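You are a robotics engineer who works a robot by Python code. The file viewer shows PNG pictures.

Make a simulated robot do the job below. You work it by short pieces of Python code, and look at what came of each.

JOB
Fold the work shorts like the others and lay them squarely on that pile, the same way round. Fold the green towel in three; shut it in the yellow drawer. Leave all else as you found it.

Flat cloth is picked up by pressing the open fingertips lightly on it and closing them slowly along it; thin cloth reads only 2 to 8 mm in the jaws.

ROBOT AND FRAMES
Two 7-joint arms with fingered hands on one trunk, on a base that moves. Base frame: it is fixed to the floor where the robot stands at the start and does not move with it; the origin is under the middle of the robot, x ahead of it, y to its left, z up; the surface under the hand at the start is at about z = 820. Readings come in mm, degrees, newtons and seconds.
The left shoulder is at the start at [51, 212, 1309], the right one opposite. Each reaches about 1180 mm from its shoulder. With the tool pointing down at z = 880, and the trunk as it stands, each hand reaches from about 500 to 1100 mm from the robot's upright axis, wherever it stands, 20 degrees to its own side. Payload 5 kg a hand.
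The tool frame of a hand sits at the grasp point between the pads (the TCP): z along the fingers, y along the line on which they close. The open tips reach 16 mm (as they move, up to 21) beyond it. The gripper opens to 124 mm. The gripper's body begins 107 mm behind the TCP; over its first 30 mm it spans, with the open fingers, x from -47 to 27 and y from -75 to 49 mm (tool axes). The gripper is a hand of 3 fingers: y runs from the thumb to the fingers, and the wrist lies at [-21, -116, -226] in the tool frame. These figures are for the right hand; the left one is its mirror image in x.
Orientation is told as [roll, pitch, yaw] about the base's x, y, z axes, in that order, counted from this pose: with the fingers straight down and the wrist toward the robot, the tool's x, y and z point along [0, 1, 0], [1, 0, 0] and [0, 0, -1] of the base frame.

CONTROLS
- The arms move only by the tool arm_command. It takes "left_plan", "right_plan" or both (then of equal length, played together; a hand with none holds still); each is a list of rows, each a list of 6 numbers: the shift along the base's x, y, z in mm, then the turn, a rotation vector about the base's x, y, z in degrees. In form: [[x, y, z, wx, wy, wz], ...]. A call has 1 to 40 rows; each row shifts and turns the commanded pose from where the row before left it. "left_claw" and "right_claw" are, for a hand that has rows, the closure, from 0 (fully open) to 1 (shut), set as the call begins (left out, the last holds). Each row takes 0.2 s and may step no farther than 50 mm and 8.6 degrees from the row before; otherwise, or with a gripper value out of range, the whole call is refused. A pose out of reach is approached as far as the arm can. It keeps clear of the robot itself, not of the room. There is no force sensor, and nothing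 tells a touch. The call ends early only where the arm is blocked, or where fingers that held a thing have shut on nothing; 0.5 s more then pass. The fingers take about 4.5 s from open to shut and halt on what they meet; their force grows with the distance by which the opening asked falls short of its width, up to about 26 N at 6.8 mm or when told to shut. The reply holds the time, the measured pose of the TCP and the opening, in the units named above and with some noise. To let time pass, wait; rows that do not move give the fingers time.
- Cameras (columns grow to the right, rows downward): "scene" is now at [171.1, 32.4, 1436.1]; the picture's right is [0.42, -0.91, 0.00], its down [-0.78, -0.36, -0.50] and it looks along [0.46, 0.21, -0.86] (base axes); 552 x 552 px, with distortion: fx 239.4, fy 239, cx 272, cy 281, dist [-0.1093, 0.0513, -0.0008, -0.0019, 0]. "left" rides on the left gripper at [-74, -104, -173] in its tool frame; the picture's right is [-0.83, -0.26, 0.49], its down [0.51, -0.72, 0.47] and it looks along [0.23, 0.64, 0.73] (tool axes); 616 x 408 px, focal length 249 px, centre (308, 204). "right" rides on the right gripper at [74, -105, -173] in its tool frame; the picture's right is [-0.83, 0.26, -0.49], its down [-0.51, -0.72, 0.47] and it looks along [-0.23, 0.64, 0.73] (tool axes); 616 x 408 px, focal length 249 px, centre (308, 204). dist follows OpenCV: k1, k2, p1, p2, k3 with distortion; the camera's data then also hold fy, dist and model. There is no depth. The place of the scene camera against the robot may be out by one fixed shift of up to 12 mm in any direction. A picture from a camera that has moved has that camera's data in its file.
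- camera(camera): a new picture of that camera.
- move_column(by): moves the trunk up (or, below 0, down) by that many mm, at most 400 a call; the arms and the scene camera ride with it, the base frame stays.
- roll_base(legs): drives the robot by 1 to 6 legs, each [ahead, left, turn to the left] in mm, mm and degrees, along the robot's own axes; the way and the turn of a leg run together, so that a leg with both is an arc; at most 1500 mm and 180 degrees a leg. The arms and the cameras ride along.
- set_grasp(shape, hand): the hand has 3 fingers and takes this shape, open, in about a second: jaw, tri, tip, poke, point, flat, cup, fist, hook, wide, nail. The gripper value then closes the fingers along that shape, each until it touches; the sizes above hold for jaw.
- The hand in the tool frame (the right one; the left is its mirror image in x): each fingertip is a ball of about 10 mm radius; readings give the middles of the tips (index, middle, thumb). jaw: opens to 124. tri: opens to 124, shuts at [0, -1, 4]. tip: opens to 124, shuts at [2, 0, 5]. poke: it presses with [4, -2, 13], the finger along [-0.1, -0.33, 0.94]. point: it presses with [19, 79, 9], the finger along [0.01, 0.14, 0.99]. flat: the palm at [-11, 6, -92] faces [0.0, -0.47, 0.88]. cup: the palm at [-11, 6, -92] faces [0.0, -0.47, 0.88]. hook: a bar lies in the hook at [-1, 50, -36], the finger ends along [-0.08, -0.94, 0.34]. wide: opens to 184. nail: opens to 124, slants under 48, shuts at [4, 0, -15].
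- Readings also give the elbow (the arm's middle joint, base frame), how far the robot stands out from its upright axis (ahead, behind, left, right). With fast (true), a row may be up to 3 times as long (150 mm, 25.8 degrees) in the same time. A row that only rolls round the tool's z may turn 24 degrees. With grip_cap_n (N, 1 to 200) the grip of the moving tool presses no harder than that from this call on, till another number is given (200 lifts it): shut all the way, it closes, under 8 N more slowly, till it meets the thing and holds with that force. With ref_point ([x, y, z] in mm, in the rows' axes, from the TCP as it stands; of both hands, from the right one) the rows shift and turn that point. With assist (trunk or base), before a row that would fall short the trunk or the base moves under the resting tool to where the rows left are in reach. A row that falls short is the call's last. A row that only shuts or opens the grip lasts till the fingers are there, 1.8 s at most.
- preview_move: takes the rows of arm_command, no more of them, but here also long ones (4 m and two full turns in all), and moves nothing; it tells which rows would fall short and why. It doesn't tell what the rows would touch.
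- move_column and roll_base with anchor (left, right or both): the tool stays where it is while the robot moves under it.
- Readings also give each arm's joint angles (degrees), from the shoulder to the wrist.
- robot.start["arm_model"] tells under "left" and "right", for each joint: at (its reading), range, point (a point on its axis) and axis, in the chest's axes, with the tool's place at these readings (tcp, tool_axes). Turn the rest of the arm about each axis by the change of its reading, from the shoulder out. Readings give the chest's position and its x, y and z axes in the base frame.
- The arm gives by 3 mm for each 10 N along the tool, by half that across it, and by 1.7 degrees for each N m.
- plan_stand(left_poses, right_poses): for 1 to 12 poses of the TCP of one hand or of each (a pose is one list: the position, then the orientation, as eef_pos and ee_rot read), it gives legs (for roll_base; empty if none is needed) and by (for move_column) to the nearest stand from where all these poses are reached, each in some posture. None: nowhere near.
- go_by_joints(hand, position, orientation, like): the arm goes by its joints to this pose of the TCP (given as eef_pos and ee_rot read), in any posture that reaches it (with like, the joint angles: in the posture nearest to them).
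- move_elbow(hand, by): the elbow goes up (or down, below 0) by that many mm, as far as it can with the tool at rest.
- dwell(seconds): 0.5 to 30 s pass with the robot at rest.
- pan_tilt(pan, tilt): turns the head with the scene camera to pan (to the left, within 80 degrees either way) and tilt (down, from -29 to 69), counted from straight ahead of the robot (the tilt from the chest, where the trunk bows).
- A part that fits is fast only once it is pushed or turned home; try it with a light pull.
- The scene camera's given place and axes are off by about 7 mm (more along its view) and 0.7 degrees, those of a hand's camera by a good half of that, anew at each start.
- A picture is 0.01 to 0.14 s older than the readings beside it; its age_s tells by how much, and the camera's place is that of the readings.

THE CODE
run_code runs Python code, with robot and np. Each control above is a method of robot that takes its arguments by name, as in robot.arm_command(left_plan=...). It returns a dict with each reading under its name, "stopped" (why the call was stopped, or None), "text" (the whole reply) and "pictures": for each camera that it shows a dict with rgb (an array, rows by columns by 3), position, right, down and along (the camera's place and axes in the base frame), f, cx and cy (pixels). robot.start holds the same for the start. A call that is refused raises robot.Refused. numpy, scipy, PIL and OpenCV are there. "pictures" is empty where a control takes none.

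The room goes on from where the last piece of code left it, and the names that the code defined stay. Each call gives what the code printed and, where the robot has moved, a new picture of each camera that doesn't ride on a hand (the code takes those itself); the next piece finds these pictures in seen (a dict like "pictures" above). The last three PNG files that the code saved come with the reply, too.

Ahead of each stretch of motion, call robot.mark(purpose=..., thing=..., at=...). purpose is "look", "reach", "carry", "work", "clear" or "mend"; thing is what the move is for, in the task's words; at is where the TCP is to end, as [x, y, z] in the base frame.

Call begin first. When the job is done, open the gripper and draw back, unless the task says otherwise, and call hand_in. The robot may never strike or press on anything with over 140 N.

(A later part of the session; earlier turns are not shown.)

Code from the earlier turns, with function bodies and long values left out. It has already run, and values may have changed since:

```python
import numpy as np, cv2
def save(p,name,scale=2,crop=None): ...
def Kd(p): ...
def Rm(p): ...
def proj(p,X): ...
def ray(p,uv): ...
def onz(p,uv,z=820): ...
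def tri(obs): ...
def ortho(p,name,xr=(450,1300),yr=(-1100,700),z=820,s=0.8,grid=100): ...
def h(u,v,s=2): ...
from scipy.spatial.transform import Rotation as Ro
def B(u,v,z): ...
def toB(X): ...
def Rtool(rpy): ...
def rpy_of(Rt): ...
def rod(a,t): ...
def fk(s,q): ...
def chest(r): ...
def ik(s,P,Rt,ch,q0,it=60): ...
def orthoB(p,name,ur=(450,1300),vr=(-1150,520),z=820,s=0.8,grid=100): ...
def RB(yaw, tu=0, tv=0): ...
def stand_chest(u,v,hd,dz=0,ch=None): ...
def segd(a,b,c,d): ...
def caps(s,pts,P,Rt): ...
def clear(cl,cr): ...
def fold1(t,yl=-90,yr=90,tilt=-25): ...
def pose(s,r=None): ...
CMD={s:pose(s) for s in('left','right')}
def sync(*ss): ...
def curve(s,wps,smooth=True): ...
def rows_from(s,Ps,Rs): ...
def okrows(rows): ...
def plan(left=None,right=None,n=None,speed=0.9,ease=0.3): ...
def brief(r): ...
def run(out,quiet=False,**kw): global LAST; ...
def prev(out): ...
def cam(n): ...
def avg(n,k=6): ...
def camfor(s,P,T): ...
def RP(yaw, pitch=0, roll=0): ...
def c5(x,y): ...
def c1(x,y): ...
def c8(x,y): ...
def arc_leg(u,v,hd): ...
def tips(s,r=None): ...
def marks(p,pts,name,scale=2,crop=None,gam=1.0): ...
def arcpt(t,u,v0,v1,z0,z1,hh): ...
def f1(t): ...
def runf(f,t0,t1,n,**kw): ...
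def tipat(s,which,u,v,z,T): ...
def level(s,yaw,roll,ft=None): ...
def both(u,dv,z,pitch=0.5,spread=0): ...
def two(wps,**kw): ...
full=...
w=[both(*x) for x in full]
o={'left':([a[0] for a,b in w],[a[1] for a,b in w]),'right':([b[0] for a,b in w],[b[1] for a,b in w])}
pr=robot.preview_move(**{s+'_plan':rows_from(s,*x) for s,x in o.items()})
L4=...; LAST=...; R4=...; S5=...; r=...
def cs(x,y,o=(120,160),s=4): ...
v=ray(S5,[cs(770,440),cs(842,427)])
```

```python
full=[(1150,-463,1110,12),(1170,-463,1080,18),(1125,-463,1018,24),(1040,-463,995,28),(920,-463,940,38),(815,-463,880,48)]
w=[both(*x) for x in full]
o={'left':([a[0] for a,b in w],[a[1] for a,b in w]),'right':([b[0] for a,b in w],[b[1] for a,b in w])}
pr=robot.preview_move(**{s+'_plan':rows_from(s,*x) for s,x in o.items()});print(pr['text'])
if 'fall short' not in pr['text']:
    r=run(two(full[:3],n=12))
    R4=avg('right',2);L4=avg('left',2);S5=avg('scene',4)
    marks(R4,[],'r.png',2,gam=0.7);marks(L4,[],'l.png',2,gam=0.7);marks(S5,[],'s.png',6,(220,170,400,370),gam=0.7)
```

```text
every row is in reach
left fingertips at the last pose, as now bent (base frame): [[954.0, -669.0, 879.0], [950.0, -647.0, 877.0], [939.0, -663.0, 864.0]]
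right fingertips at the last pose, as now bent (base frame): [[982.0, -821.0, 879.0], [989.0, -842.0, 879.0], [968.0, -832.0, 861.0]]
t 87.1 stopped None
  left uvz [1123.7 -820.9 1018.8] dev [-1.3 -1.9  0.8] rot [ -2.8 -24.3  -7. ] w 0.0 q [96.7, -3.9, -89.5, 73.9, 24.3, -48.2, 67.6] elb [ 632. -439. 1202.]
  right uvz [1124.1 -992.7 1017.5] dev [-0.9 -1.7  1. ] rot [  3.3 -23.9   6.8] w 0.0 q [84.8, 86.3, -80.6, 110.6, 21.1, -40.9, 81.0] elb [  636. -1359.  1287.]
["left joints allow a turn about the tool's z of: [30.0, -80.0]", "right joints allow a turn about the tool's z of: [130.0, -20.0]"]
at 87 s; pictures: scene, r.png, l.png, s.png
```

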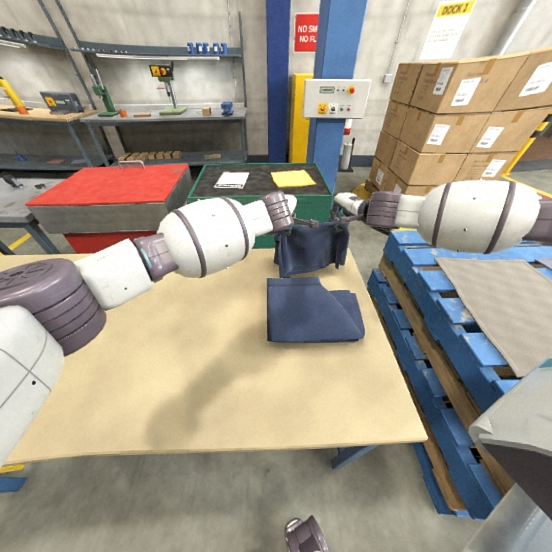

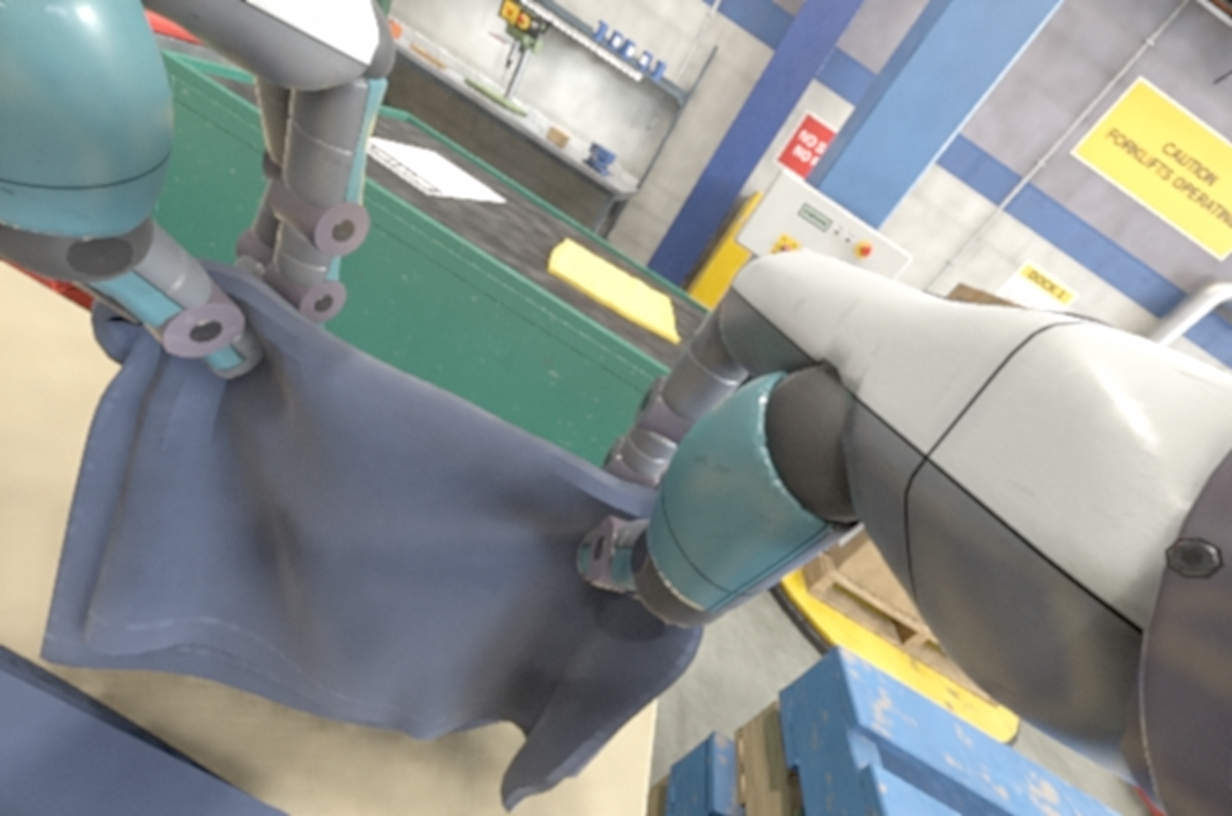

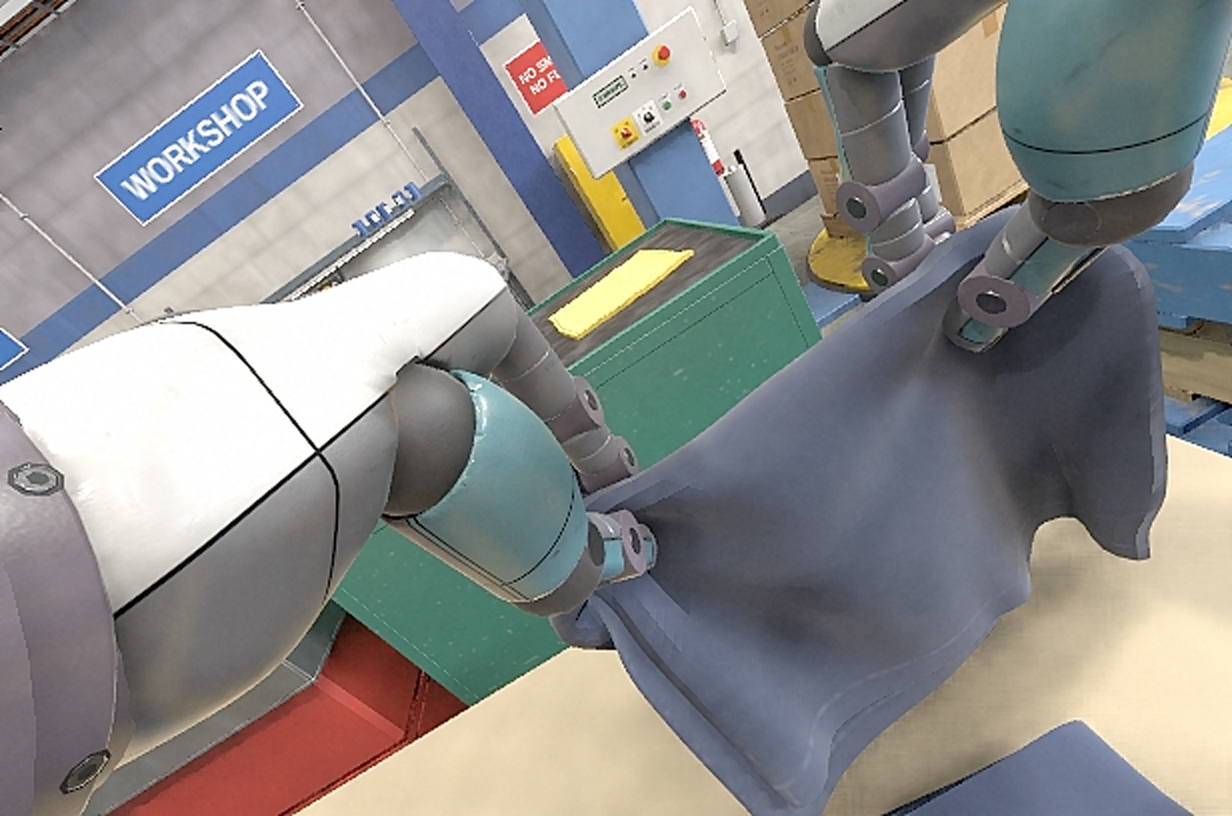

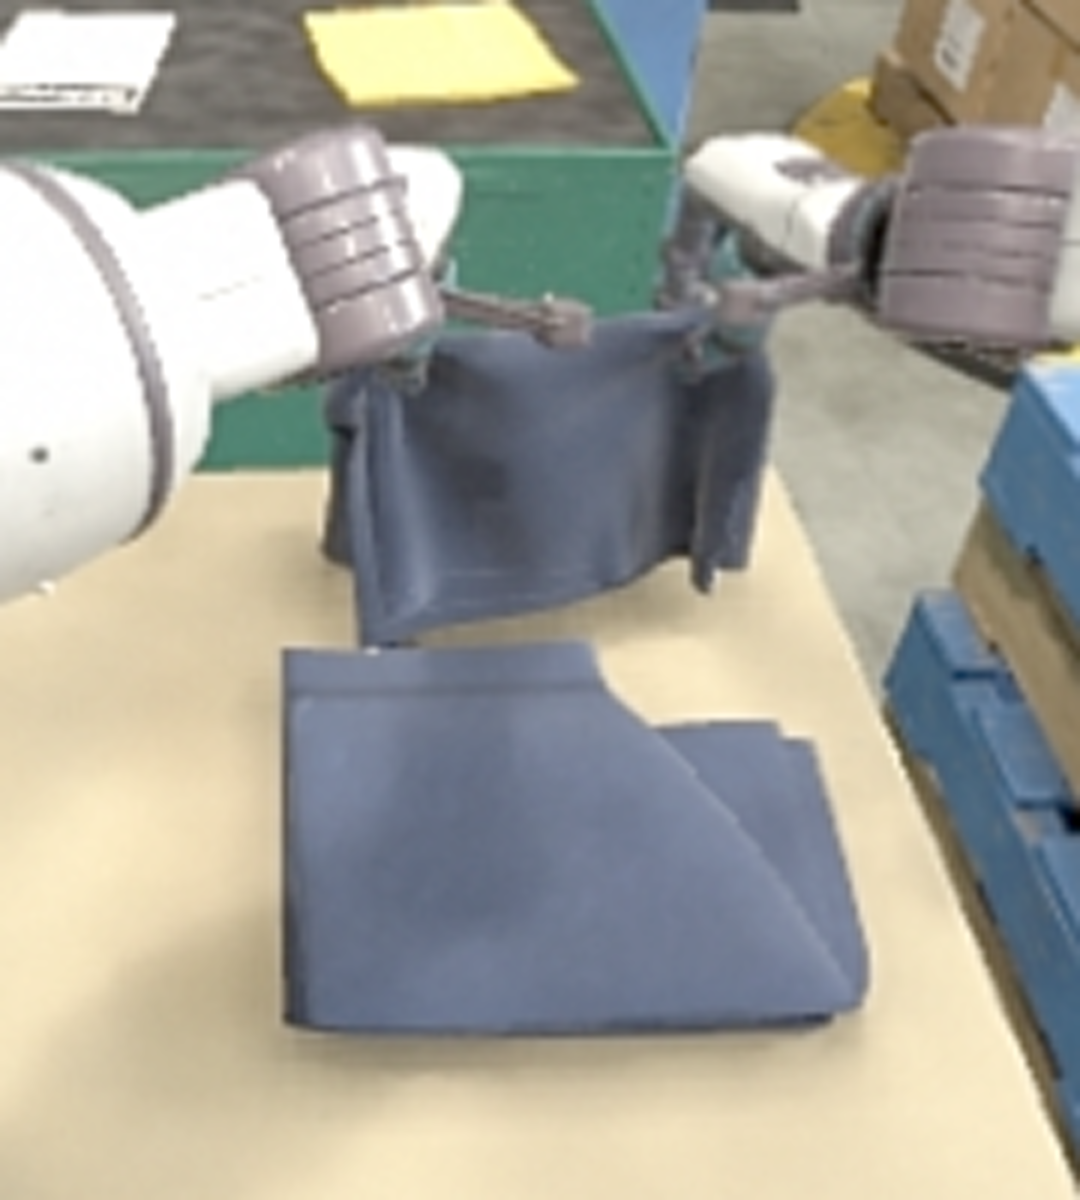

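```python
c6=lambda x,y:cs(x,y,(220,170),6)
for nm,obs in dict(hemOut=[(S5,c6(705,592)),(R4,h(510,810)),(L4,h(1145,558))],hemIn=[(S5,c6(365,648)),(R4,h(42,657))],mid=[(R4,h(425,740)),(L4,h(1028,597))],valley=[(R4,h(505,722)),(L4,h(1060,518))],
   pileFR=[(S5,c6(590,643)),(L4,h(1077,720))]).items():
    X,e=tri(obs);print(nm,toB(X),e)
marks(L4,[],'l.png',5,(400,100,616,330),gam=0.6);marks(R4,[],'r.png',5,(170,250,400,408),gam=0.6)
```

```text
hemOut [ 1102.5 -1032.3   835.7] [array([0.4, 0.5]), array([-1.4, -9.2]), array([8.6, 1.6])]
hemIn [1067.  -807.   827.6] [array([0.3, 0.3]), array([ 0.1, -2.1])]
mid [1121.6 -980.4  817.3] [array([ 2.4, -5.8]), array([5.2, 4.4])]
valley [ 1129.9 -1013.5   852.7] [array([ 1.8, -4.8]), array([4.6, 3.6])]
pileFR [1066.2 -947.3  829.5] [array([-0.4,  0. ]), array([ 1.6, -0.8])]
at 87 s; pictures: l.png, r.png
```

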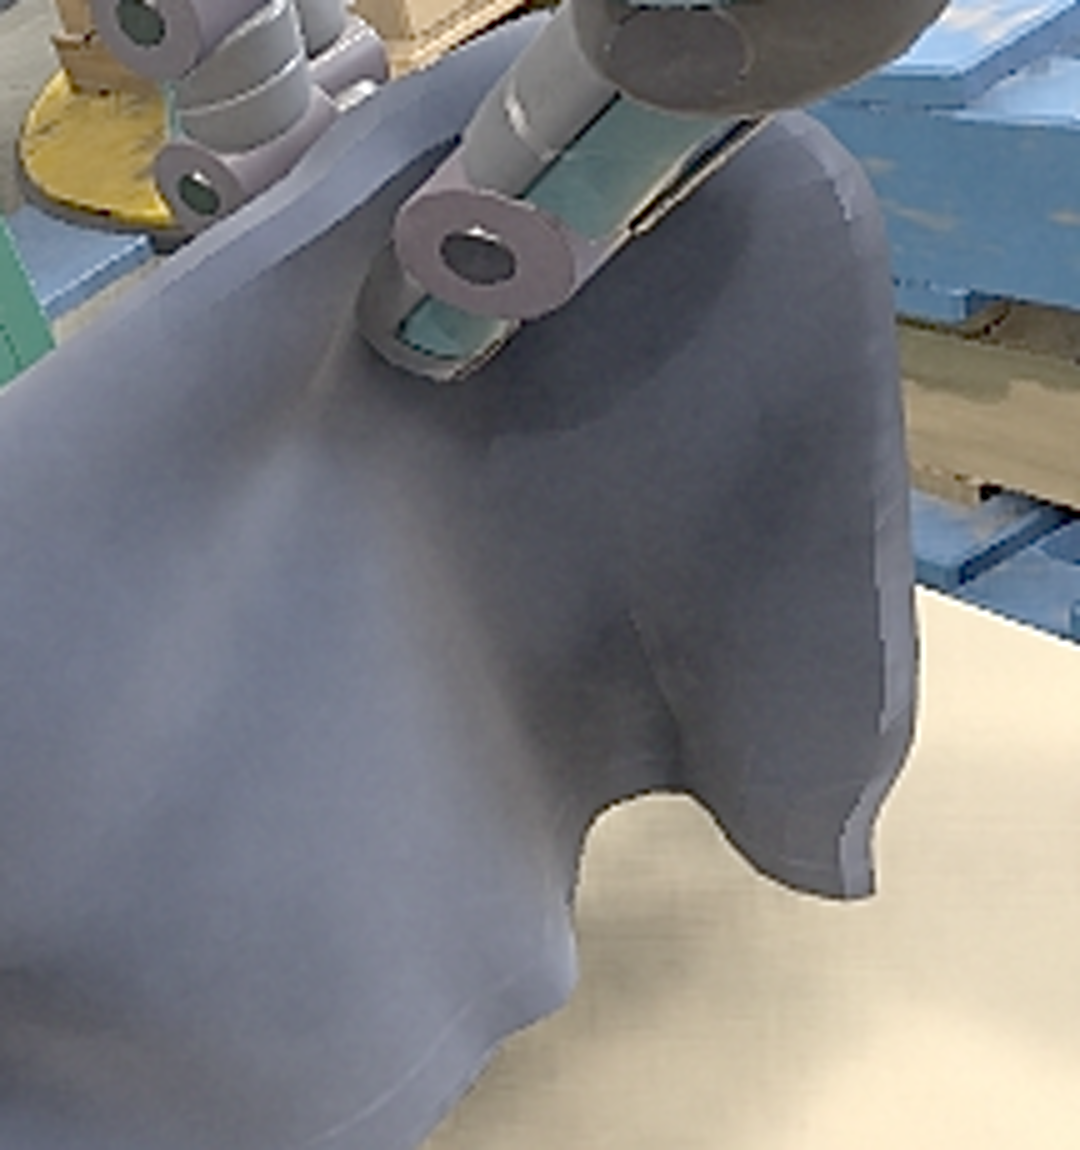

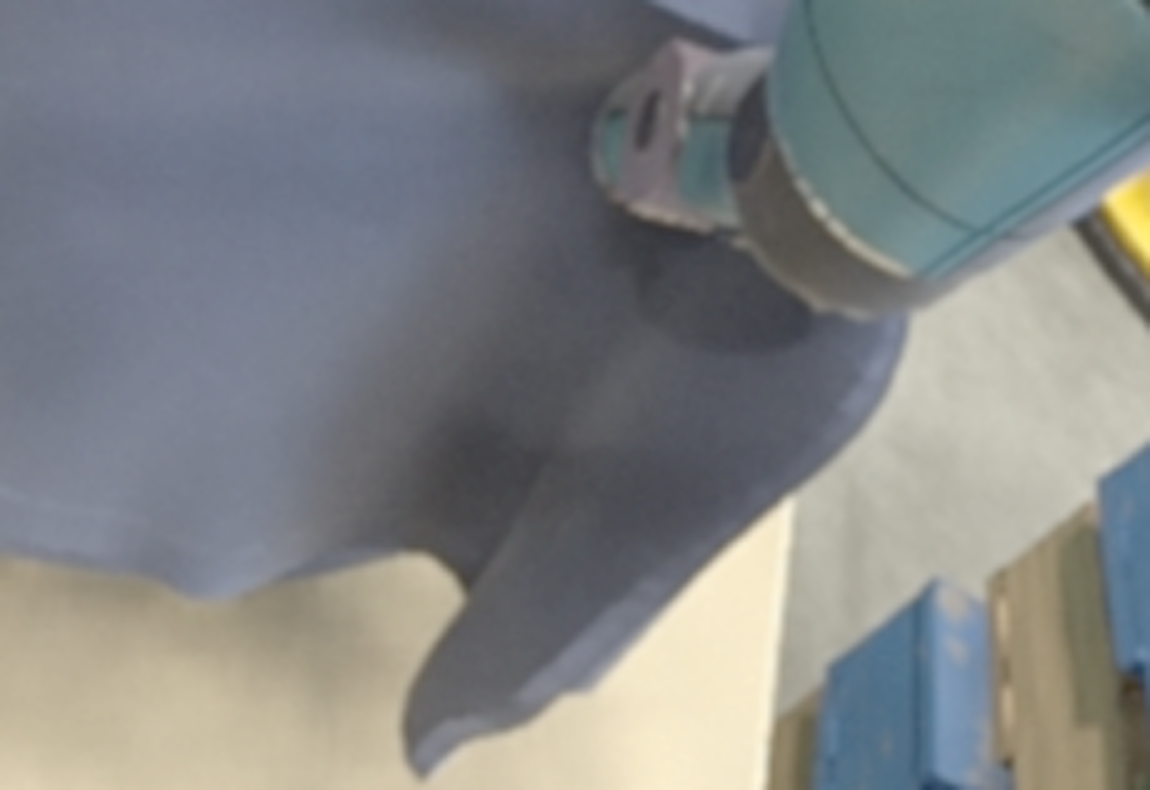

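```python
def two2(wps,**kw):
    L_=[];R_=[]
    for u,dv,zl,zr,p in wps:
        a=both(u,dv,zl,p)[0];b=both(u,dv,zr,p)[1]
        sq=(172-np.sqrt(172**2-(zl-zr)**2))/2
        L_.append((a[0]+B(0,-sq,0),a[1]));R_.append((b[0]+B(0,sq,0),b[1]))
    return plan(left=L_,right=R_,**kw)
r=run(two2([(1128,-498,1028,1016,24),(1122,-490,1032,998,26),(1100,-440,1026,980,30)],n=12))
R4=avg('right',2);L4=avg('left',2);S5=avg('scene',4)
marks(R4,[],'r.png',2,gam=0.7);marks(L4,[],'l.png',2,gam=0.7);marks(S5,[],'s.png',6,(220,170,400,370),gam=0.7)
```

```text
t 90.7 stopped None
  left uvz [1098.1 -801.3 1026.2] dev [-1.9 -2.2  0.2] rot [ -3.  -30.   -6.9] w 0.0 q [94.4, 1.4, -89.0, 82.8, 14.0, -49.6, 73.7] elb [ 612. -399. 1182.]
  right uvz [1098.6 -965.8  979.8] dev [-1.4 -0.9  1.3] rot [  3.  -29.8   6.9] w 0.0 q [78.7, 84.8, -82.0, 114.6, 0.8, -44.8, 98.0] elb [  642. -1355.  1273.]
["left joints allow a turn about the tool's z of: [110.0, -110.0]", "right joints allow a turn about the tool's z of: [120.0, -30.0]"]
at 91 s; pictures: scene, r.png, l.png, s.png
```

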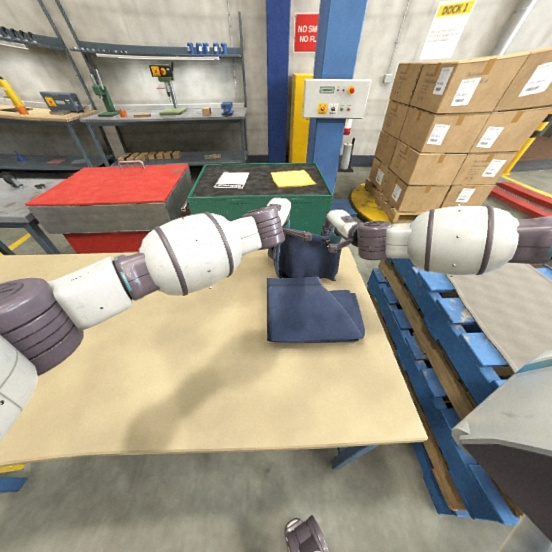

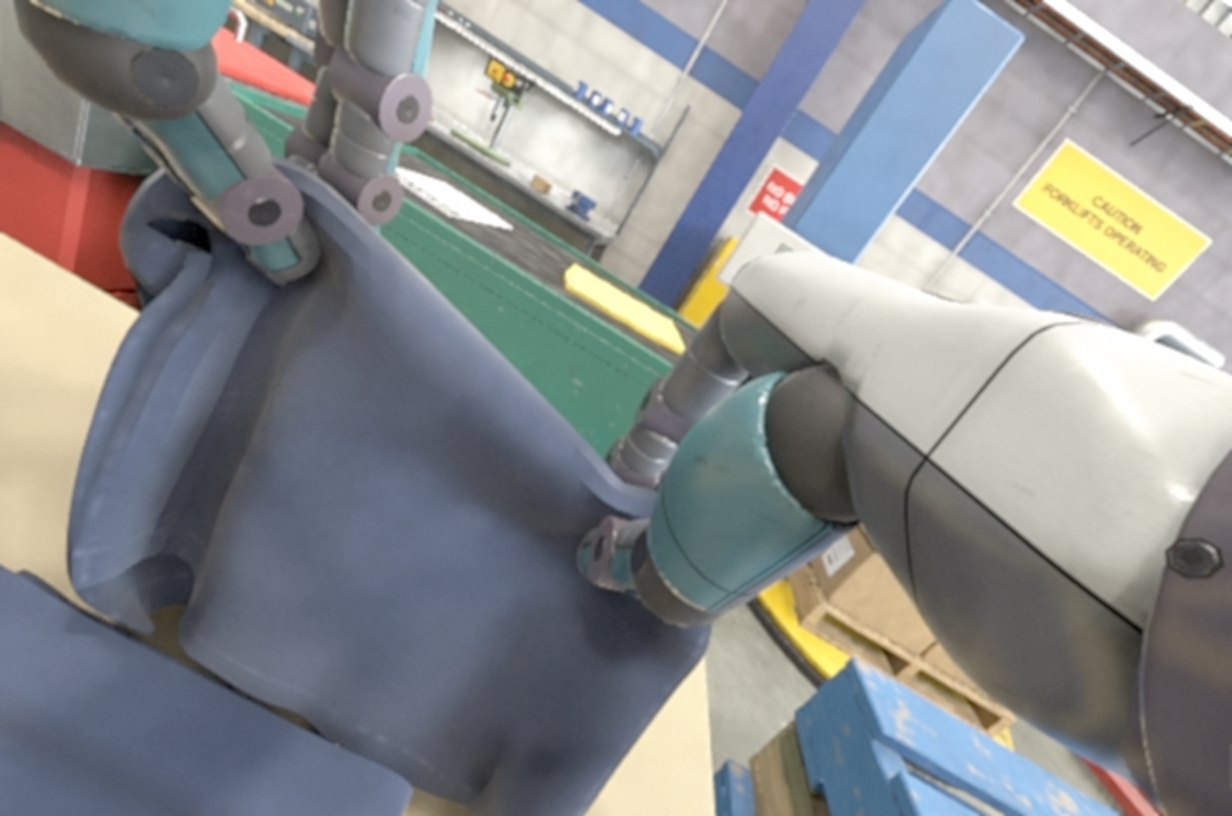

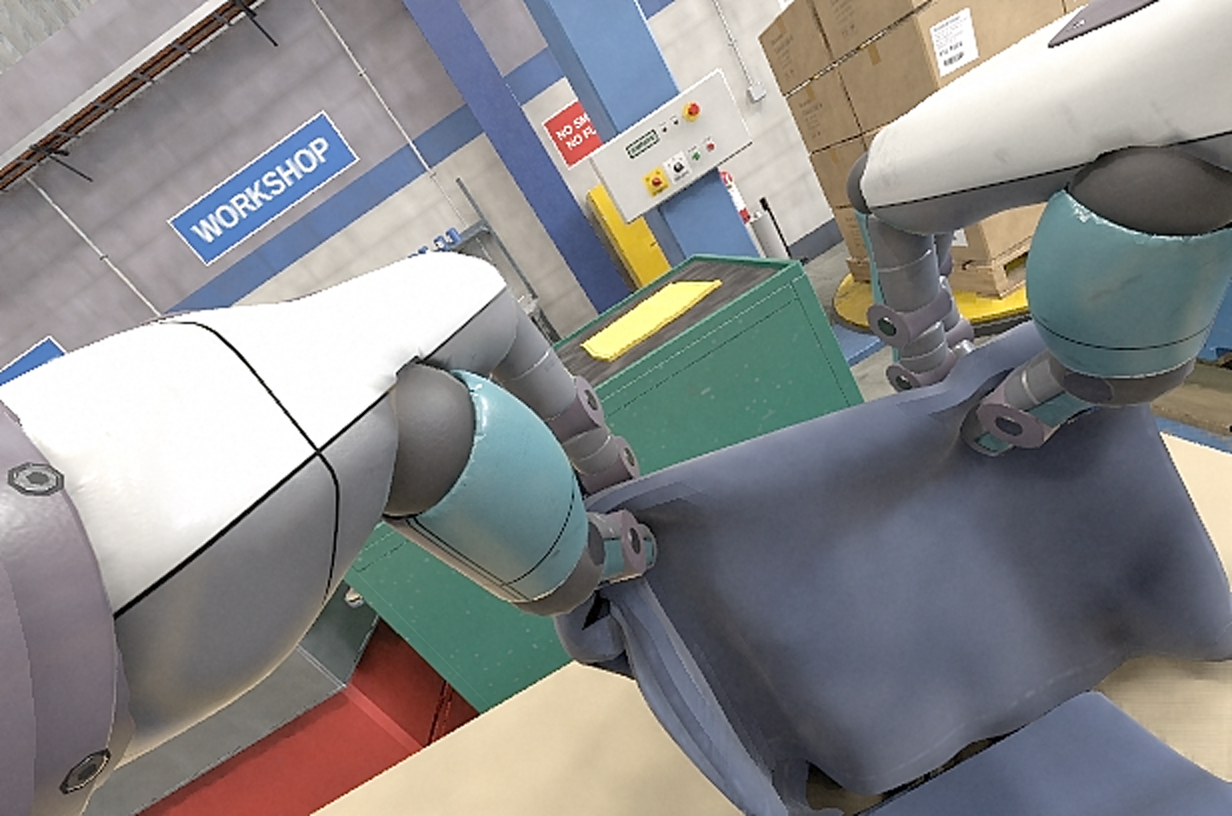

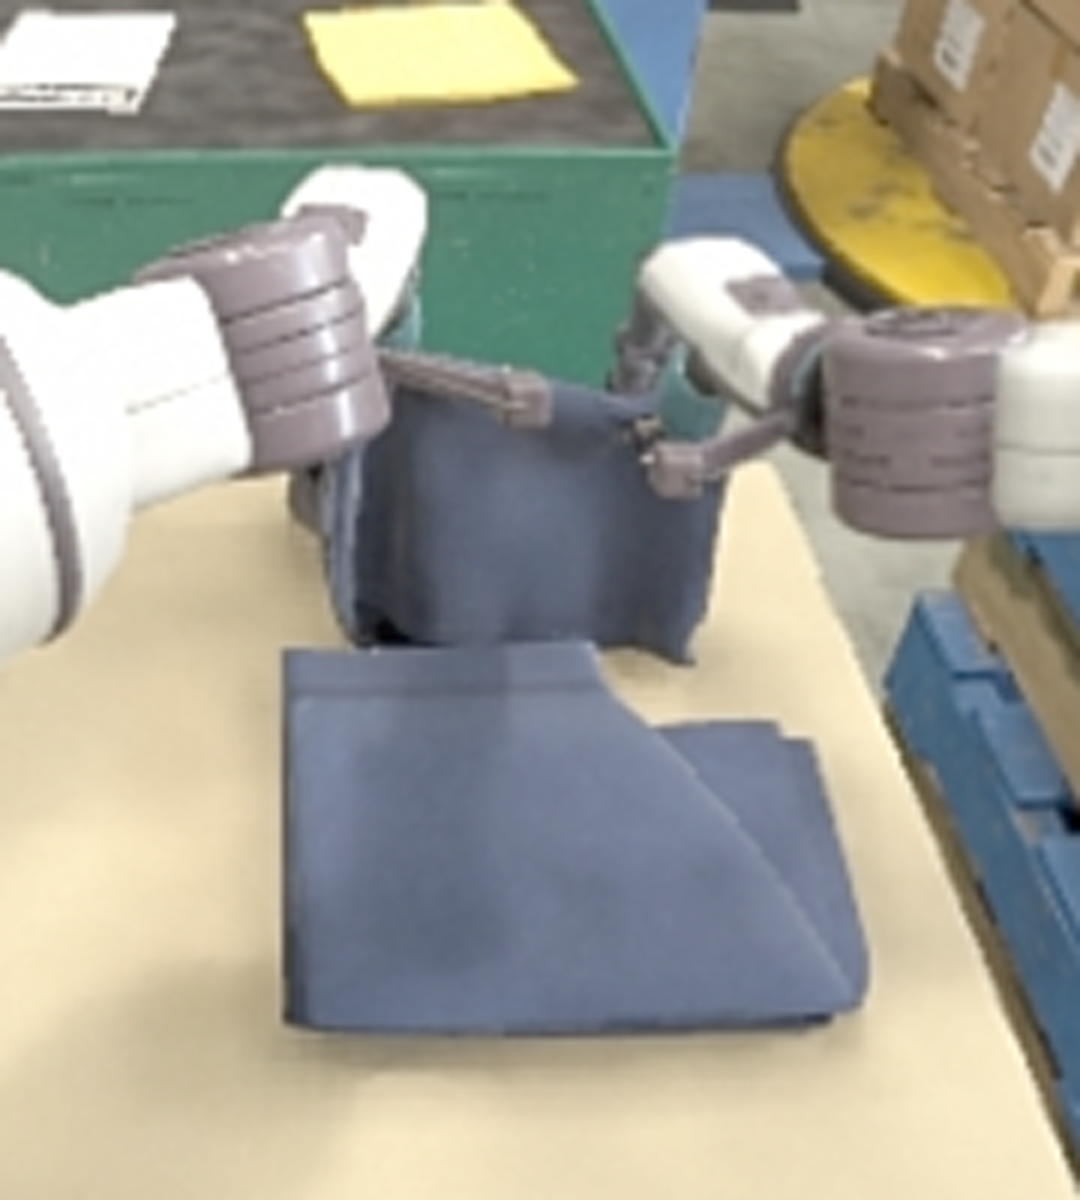

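```python
def hands(ul,vl,zl,ur,vr,zr,p): return (B(ul,vl,zl),RP(-7,p,-3)),(B(ur,vr,zr),RP(7,p,3))
def two3(wps,**kw):
    w=[hands(*x) for x in wps];return plan(left=[a for a,b in w],right=[b for a,b in w],**kw)
r=run(two3([(1095,-806,1016,1045,-967,980,30),(1070,-822,1005,1020,-984,980,31),(1005,-826,990,995,-997,980,32)],n=12))
R4=avg('right',2);L4=avg('left',2);S5=avg('scene',4)
marks(R4,[],'r.png',2,gam=0.7);marks(L4,[],'l.png',2,gam=0.7);marks(S5,[],'s.png',6,(220,170,400,370),gam=0.7)
```

```text
t 94.2 stopped None
  left uvz [1003.6 -827.8  990.2] dev [-1.4 -1.8  0.2] rot [ -2.7 -32.3  -7. ] w 0.0 q [88.7, 5.1, -91.5, 97.4, 2.4, -59.5, 80.3] elb [ 586. -377. 1136.]
  right uvz [ 993.7 -998.3  981.7] dev [-1.3 -1.3  1.7] rot [  3.2 -32.    6.8] w 0.0 q [73.3, 95.0, -85.2, 128.4, -12.7, -49.7, 110.3] elb [  578. -1393.  1317.]
["left joints allow a turn about the tool's z of: [350.0, -100.0]", "right joints allow a turn about the tool's z of: [100.0, -310.0]"]
at 94 s; pictures: scene, r.png, l.png, s.png
```

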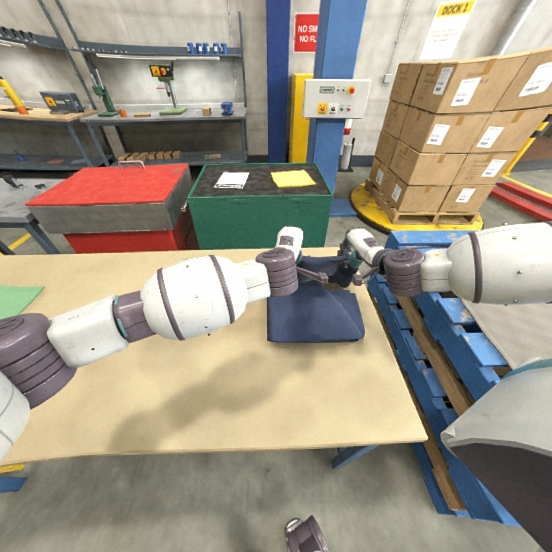

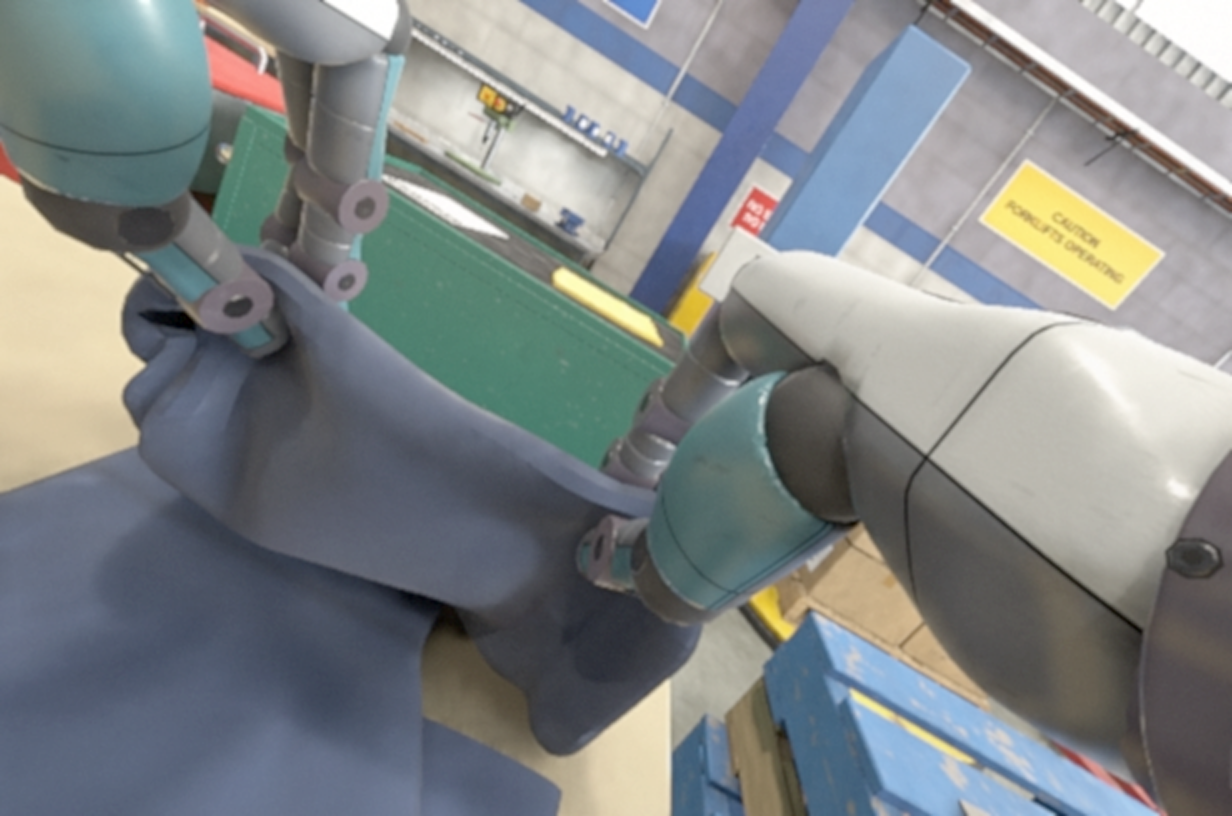

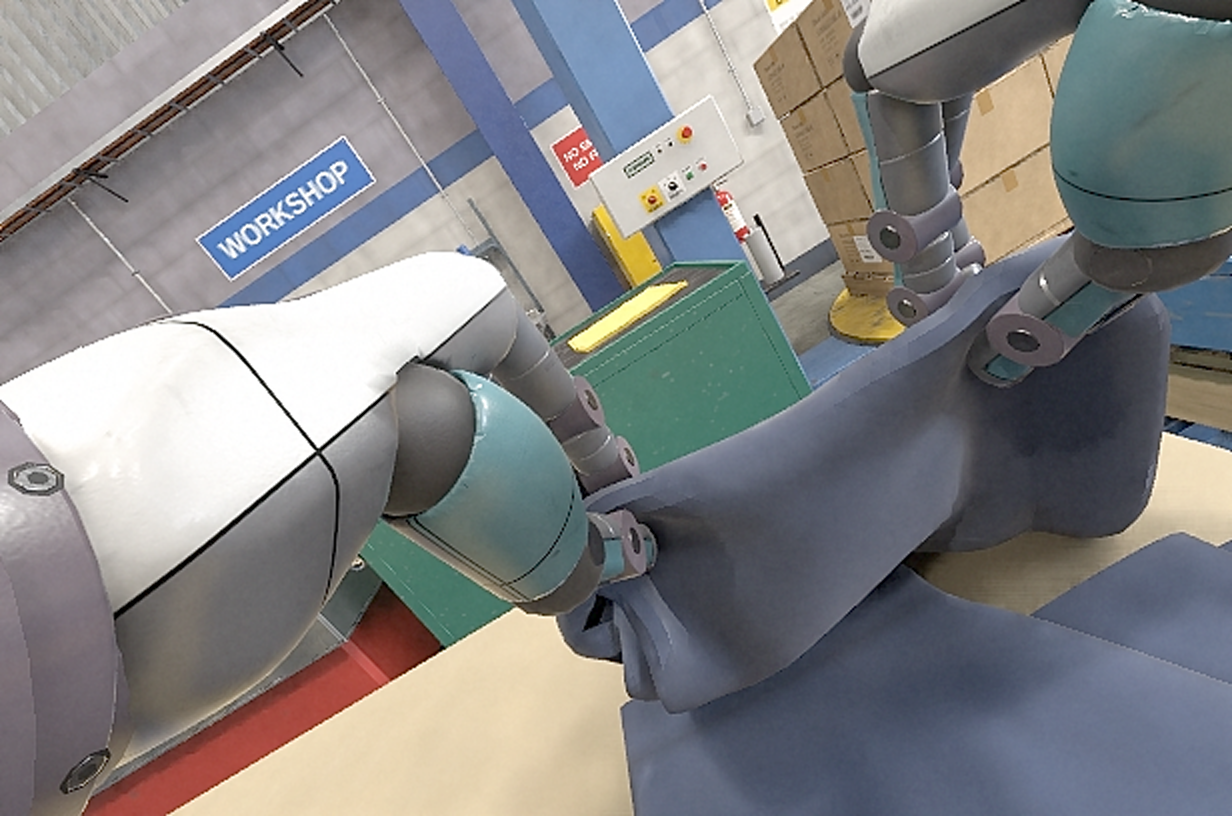

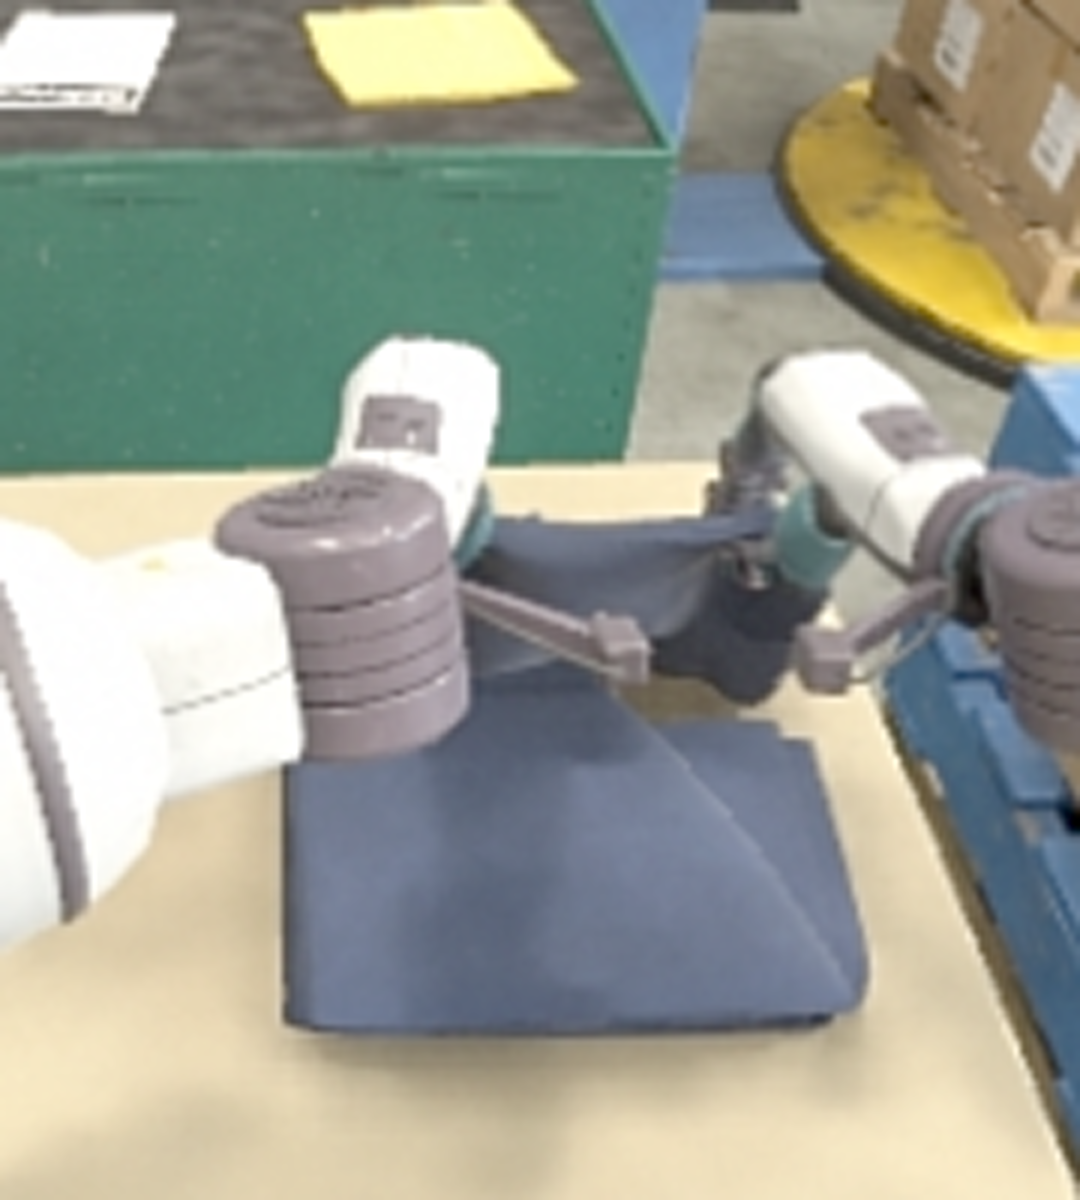

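```python
full=[(930,-466,940,40),(858,-463,893,47)]
out=two(full,n=10)
pr=robot.preview_move(**{s+'_plan':rows_from(s,*x) for s,x in out.items()});print(pr['text'])
if 'fall short' not in pr['text']:
    r=run(out)
    R4=avg('right',2);L4=avg('left',2);S5=avg('scene',4)
    marks(R4,[],'r.png',2,gam=0.7);marks(L4,[],'l.png',2,gam=0.7);orthoB(S5,'s.png',ur=(700,1200),vr=(-1150,-650),z=855,s=2,grid=50)
```

```text
every row is in reach
left fingertips at the last pose, as now bent (base frame): [[996.0, -662.0, 892.0], [992.0, -639.0, 890.0], [980.0, -656.0, 878.0]]
right fingertips at the last pose, as now bent (base frame): [[1024.0, -813.0, 892.0], [1032.0, -834.0, 892.0], [1010.0, -824.0, 875.0]]
t 96.9 stopped None
  left uvz [ 856.5 -821.3  893.7] dev [-1.5 -2.3  0.7] rot [ -2.6 -47.2  -7.4] w 0.0 q [71.8, 14.5, -100.4, 110.6, -37.0, -65.3, 93.3] elb [ 480. -341. 1014.]
  right uvz [ 856.4 -992.5  893.2] dev [-1.6 -1.5  1.7] rot [  3.1 -47.1   7.3] w 0.0 q [58.8, 88.1, -101.7, 132.4, -54.5, -79.7, 131.5] elb [  605. -1377.  1266.]
["left joints allow a turn about the tool's z of: [320.0, -160.0]", "right joints allow a turn about the tool's z of: [60.0, -260.0]"]
at 97 s; pictures: scene, r.png, l.png, s.png
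```

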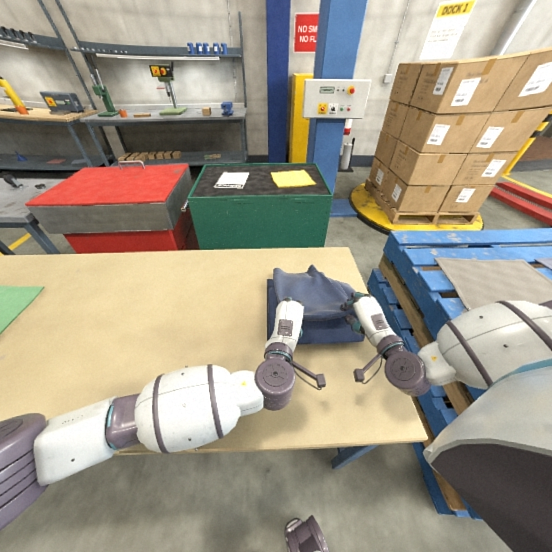

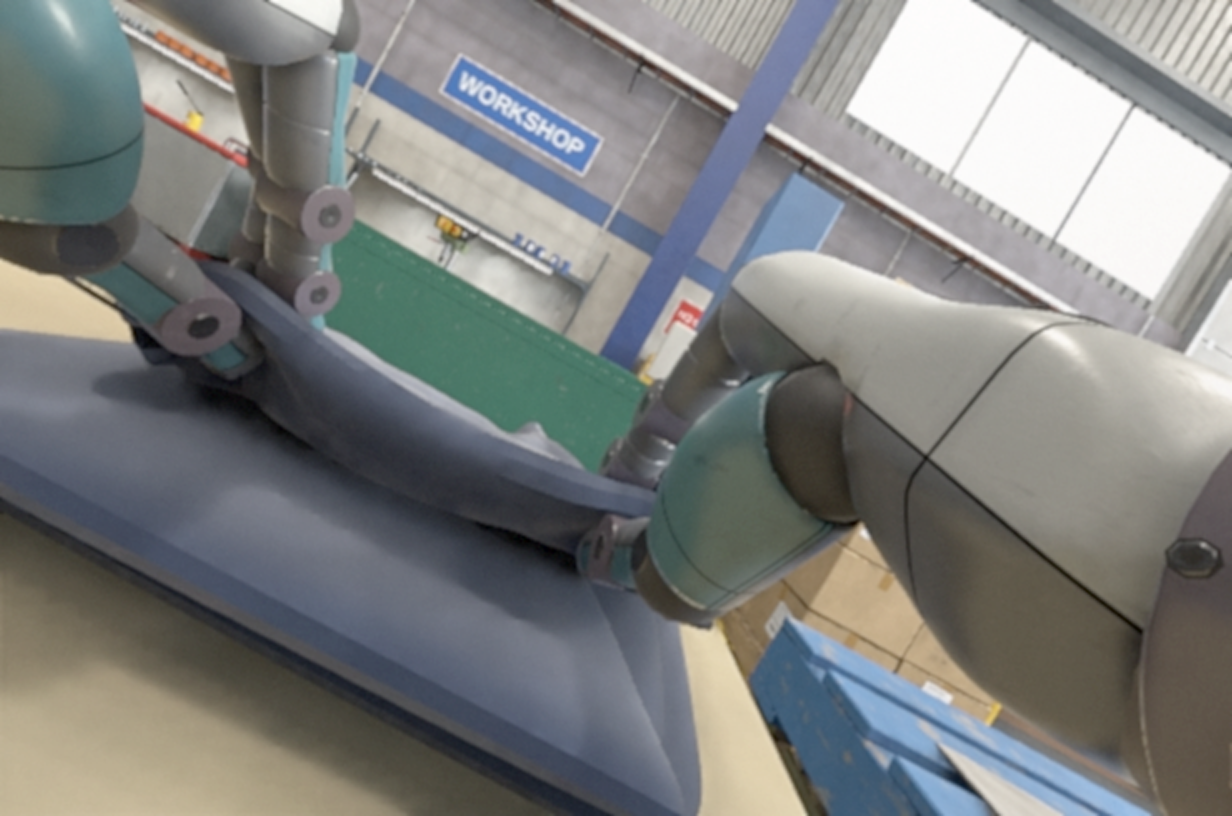

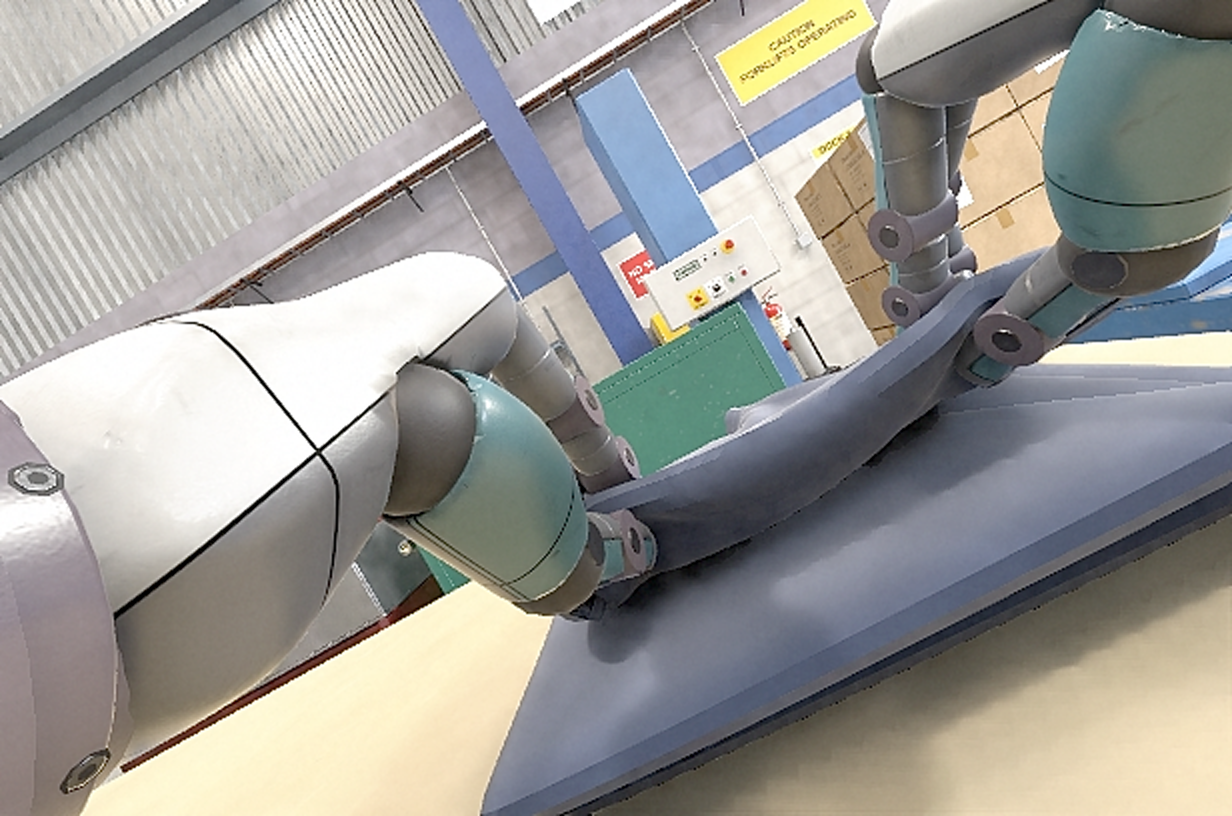

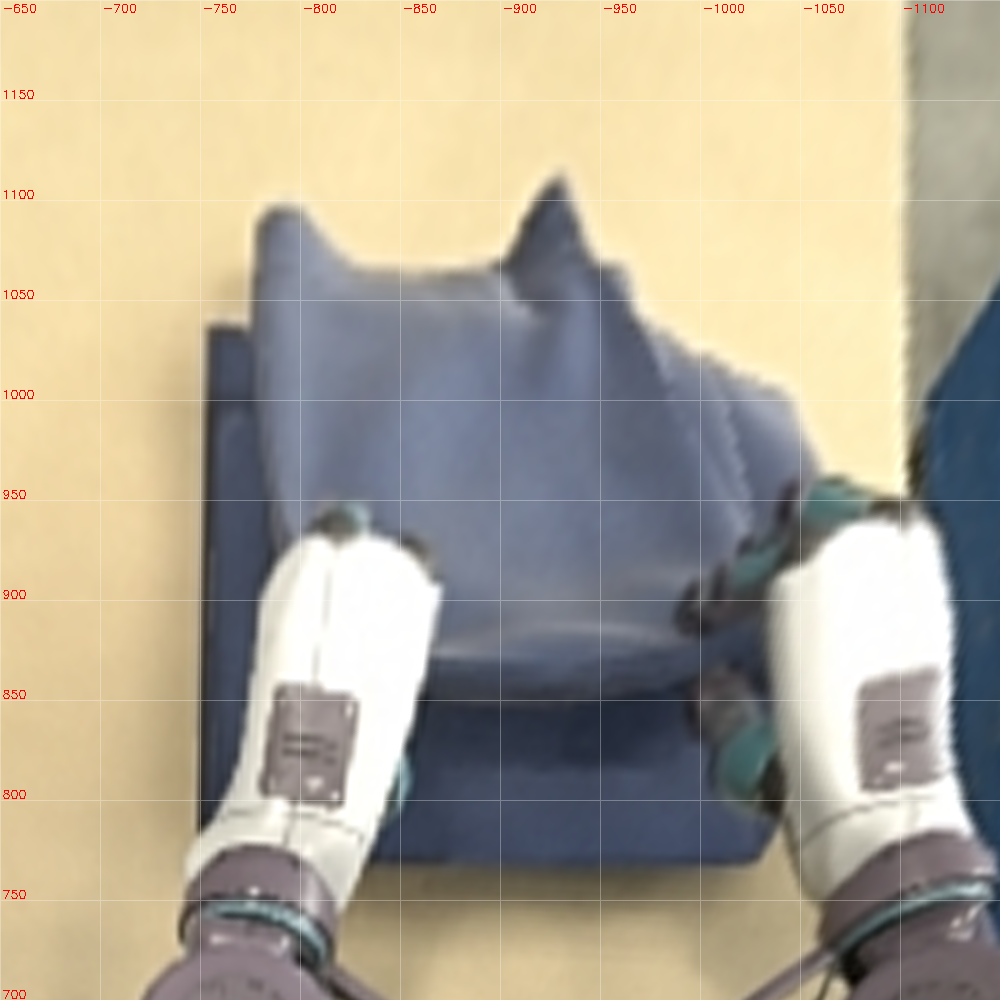

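```python
r=run(two([(845,-450,886,50),(829,-444,879,52)],n=5))
R4=avg('right',2);L4=avg('left',2);S5=avg('scene',4)
marks(R4,[],'r.png',2,gam=0.7);marks(L4,[],'l.png',2,gam=0.7);orthoB(S5,'s.png',ur=(700,1200),vr=(-1150,-650),z=855,s=2,grid=50)
print(toB(tips('left')),toB(tips('right')))
```

```text
t 98.3 stopped None
  left uvz [ 827.3 -802.3  880.3] dev [-1.7 -2.3  1.3] rot [ -3.  -52.3  -7.2] w 0.0 q [69.1, 18.1, -102.9, 111.8, -48.1, -65.5, 98.6] elb [ 448. -324. 1000.]
  right uvz [ 827.  -973.2  879.8] dev [-2.  -1.2  2.3] rot [  2.9 -51.9   7.4] w 0.0 q [61.0, 82.4, -109.8, 131.4, -60.8, -89.7, 130.8] elb [  626. -1358.  1229.]
["left joints allow a turn about the tool's z of: [150.0, -170.0]", "right joints allow a turn about the tool's z of: [60.0, -100.0]"]
[[ 831.8 -811.3  880. ]
 [ 832.7 -787.6  877. ]
 [ 818.  -802.2  864.5]] [[ 832.1 -963.8  880. ]
 [ 836.1 -986.9  879.3]
 [ 818.3 -972.6  861.9]]
at 98 s; pictures: scene, r.png, l.png, s.png
```

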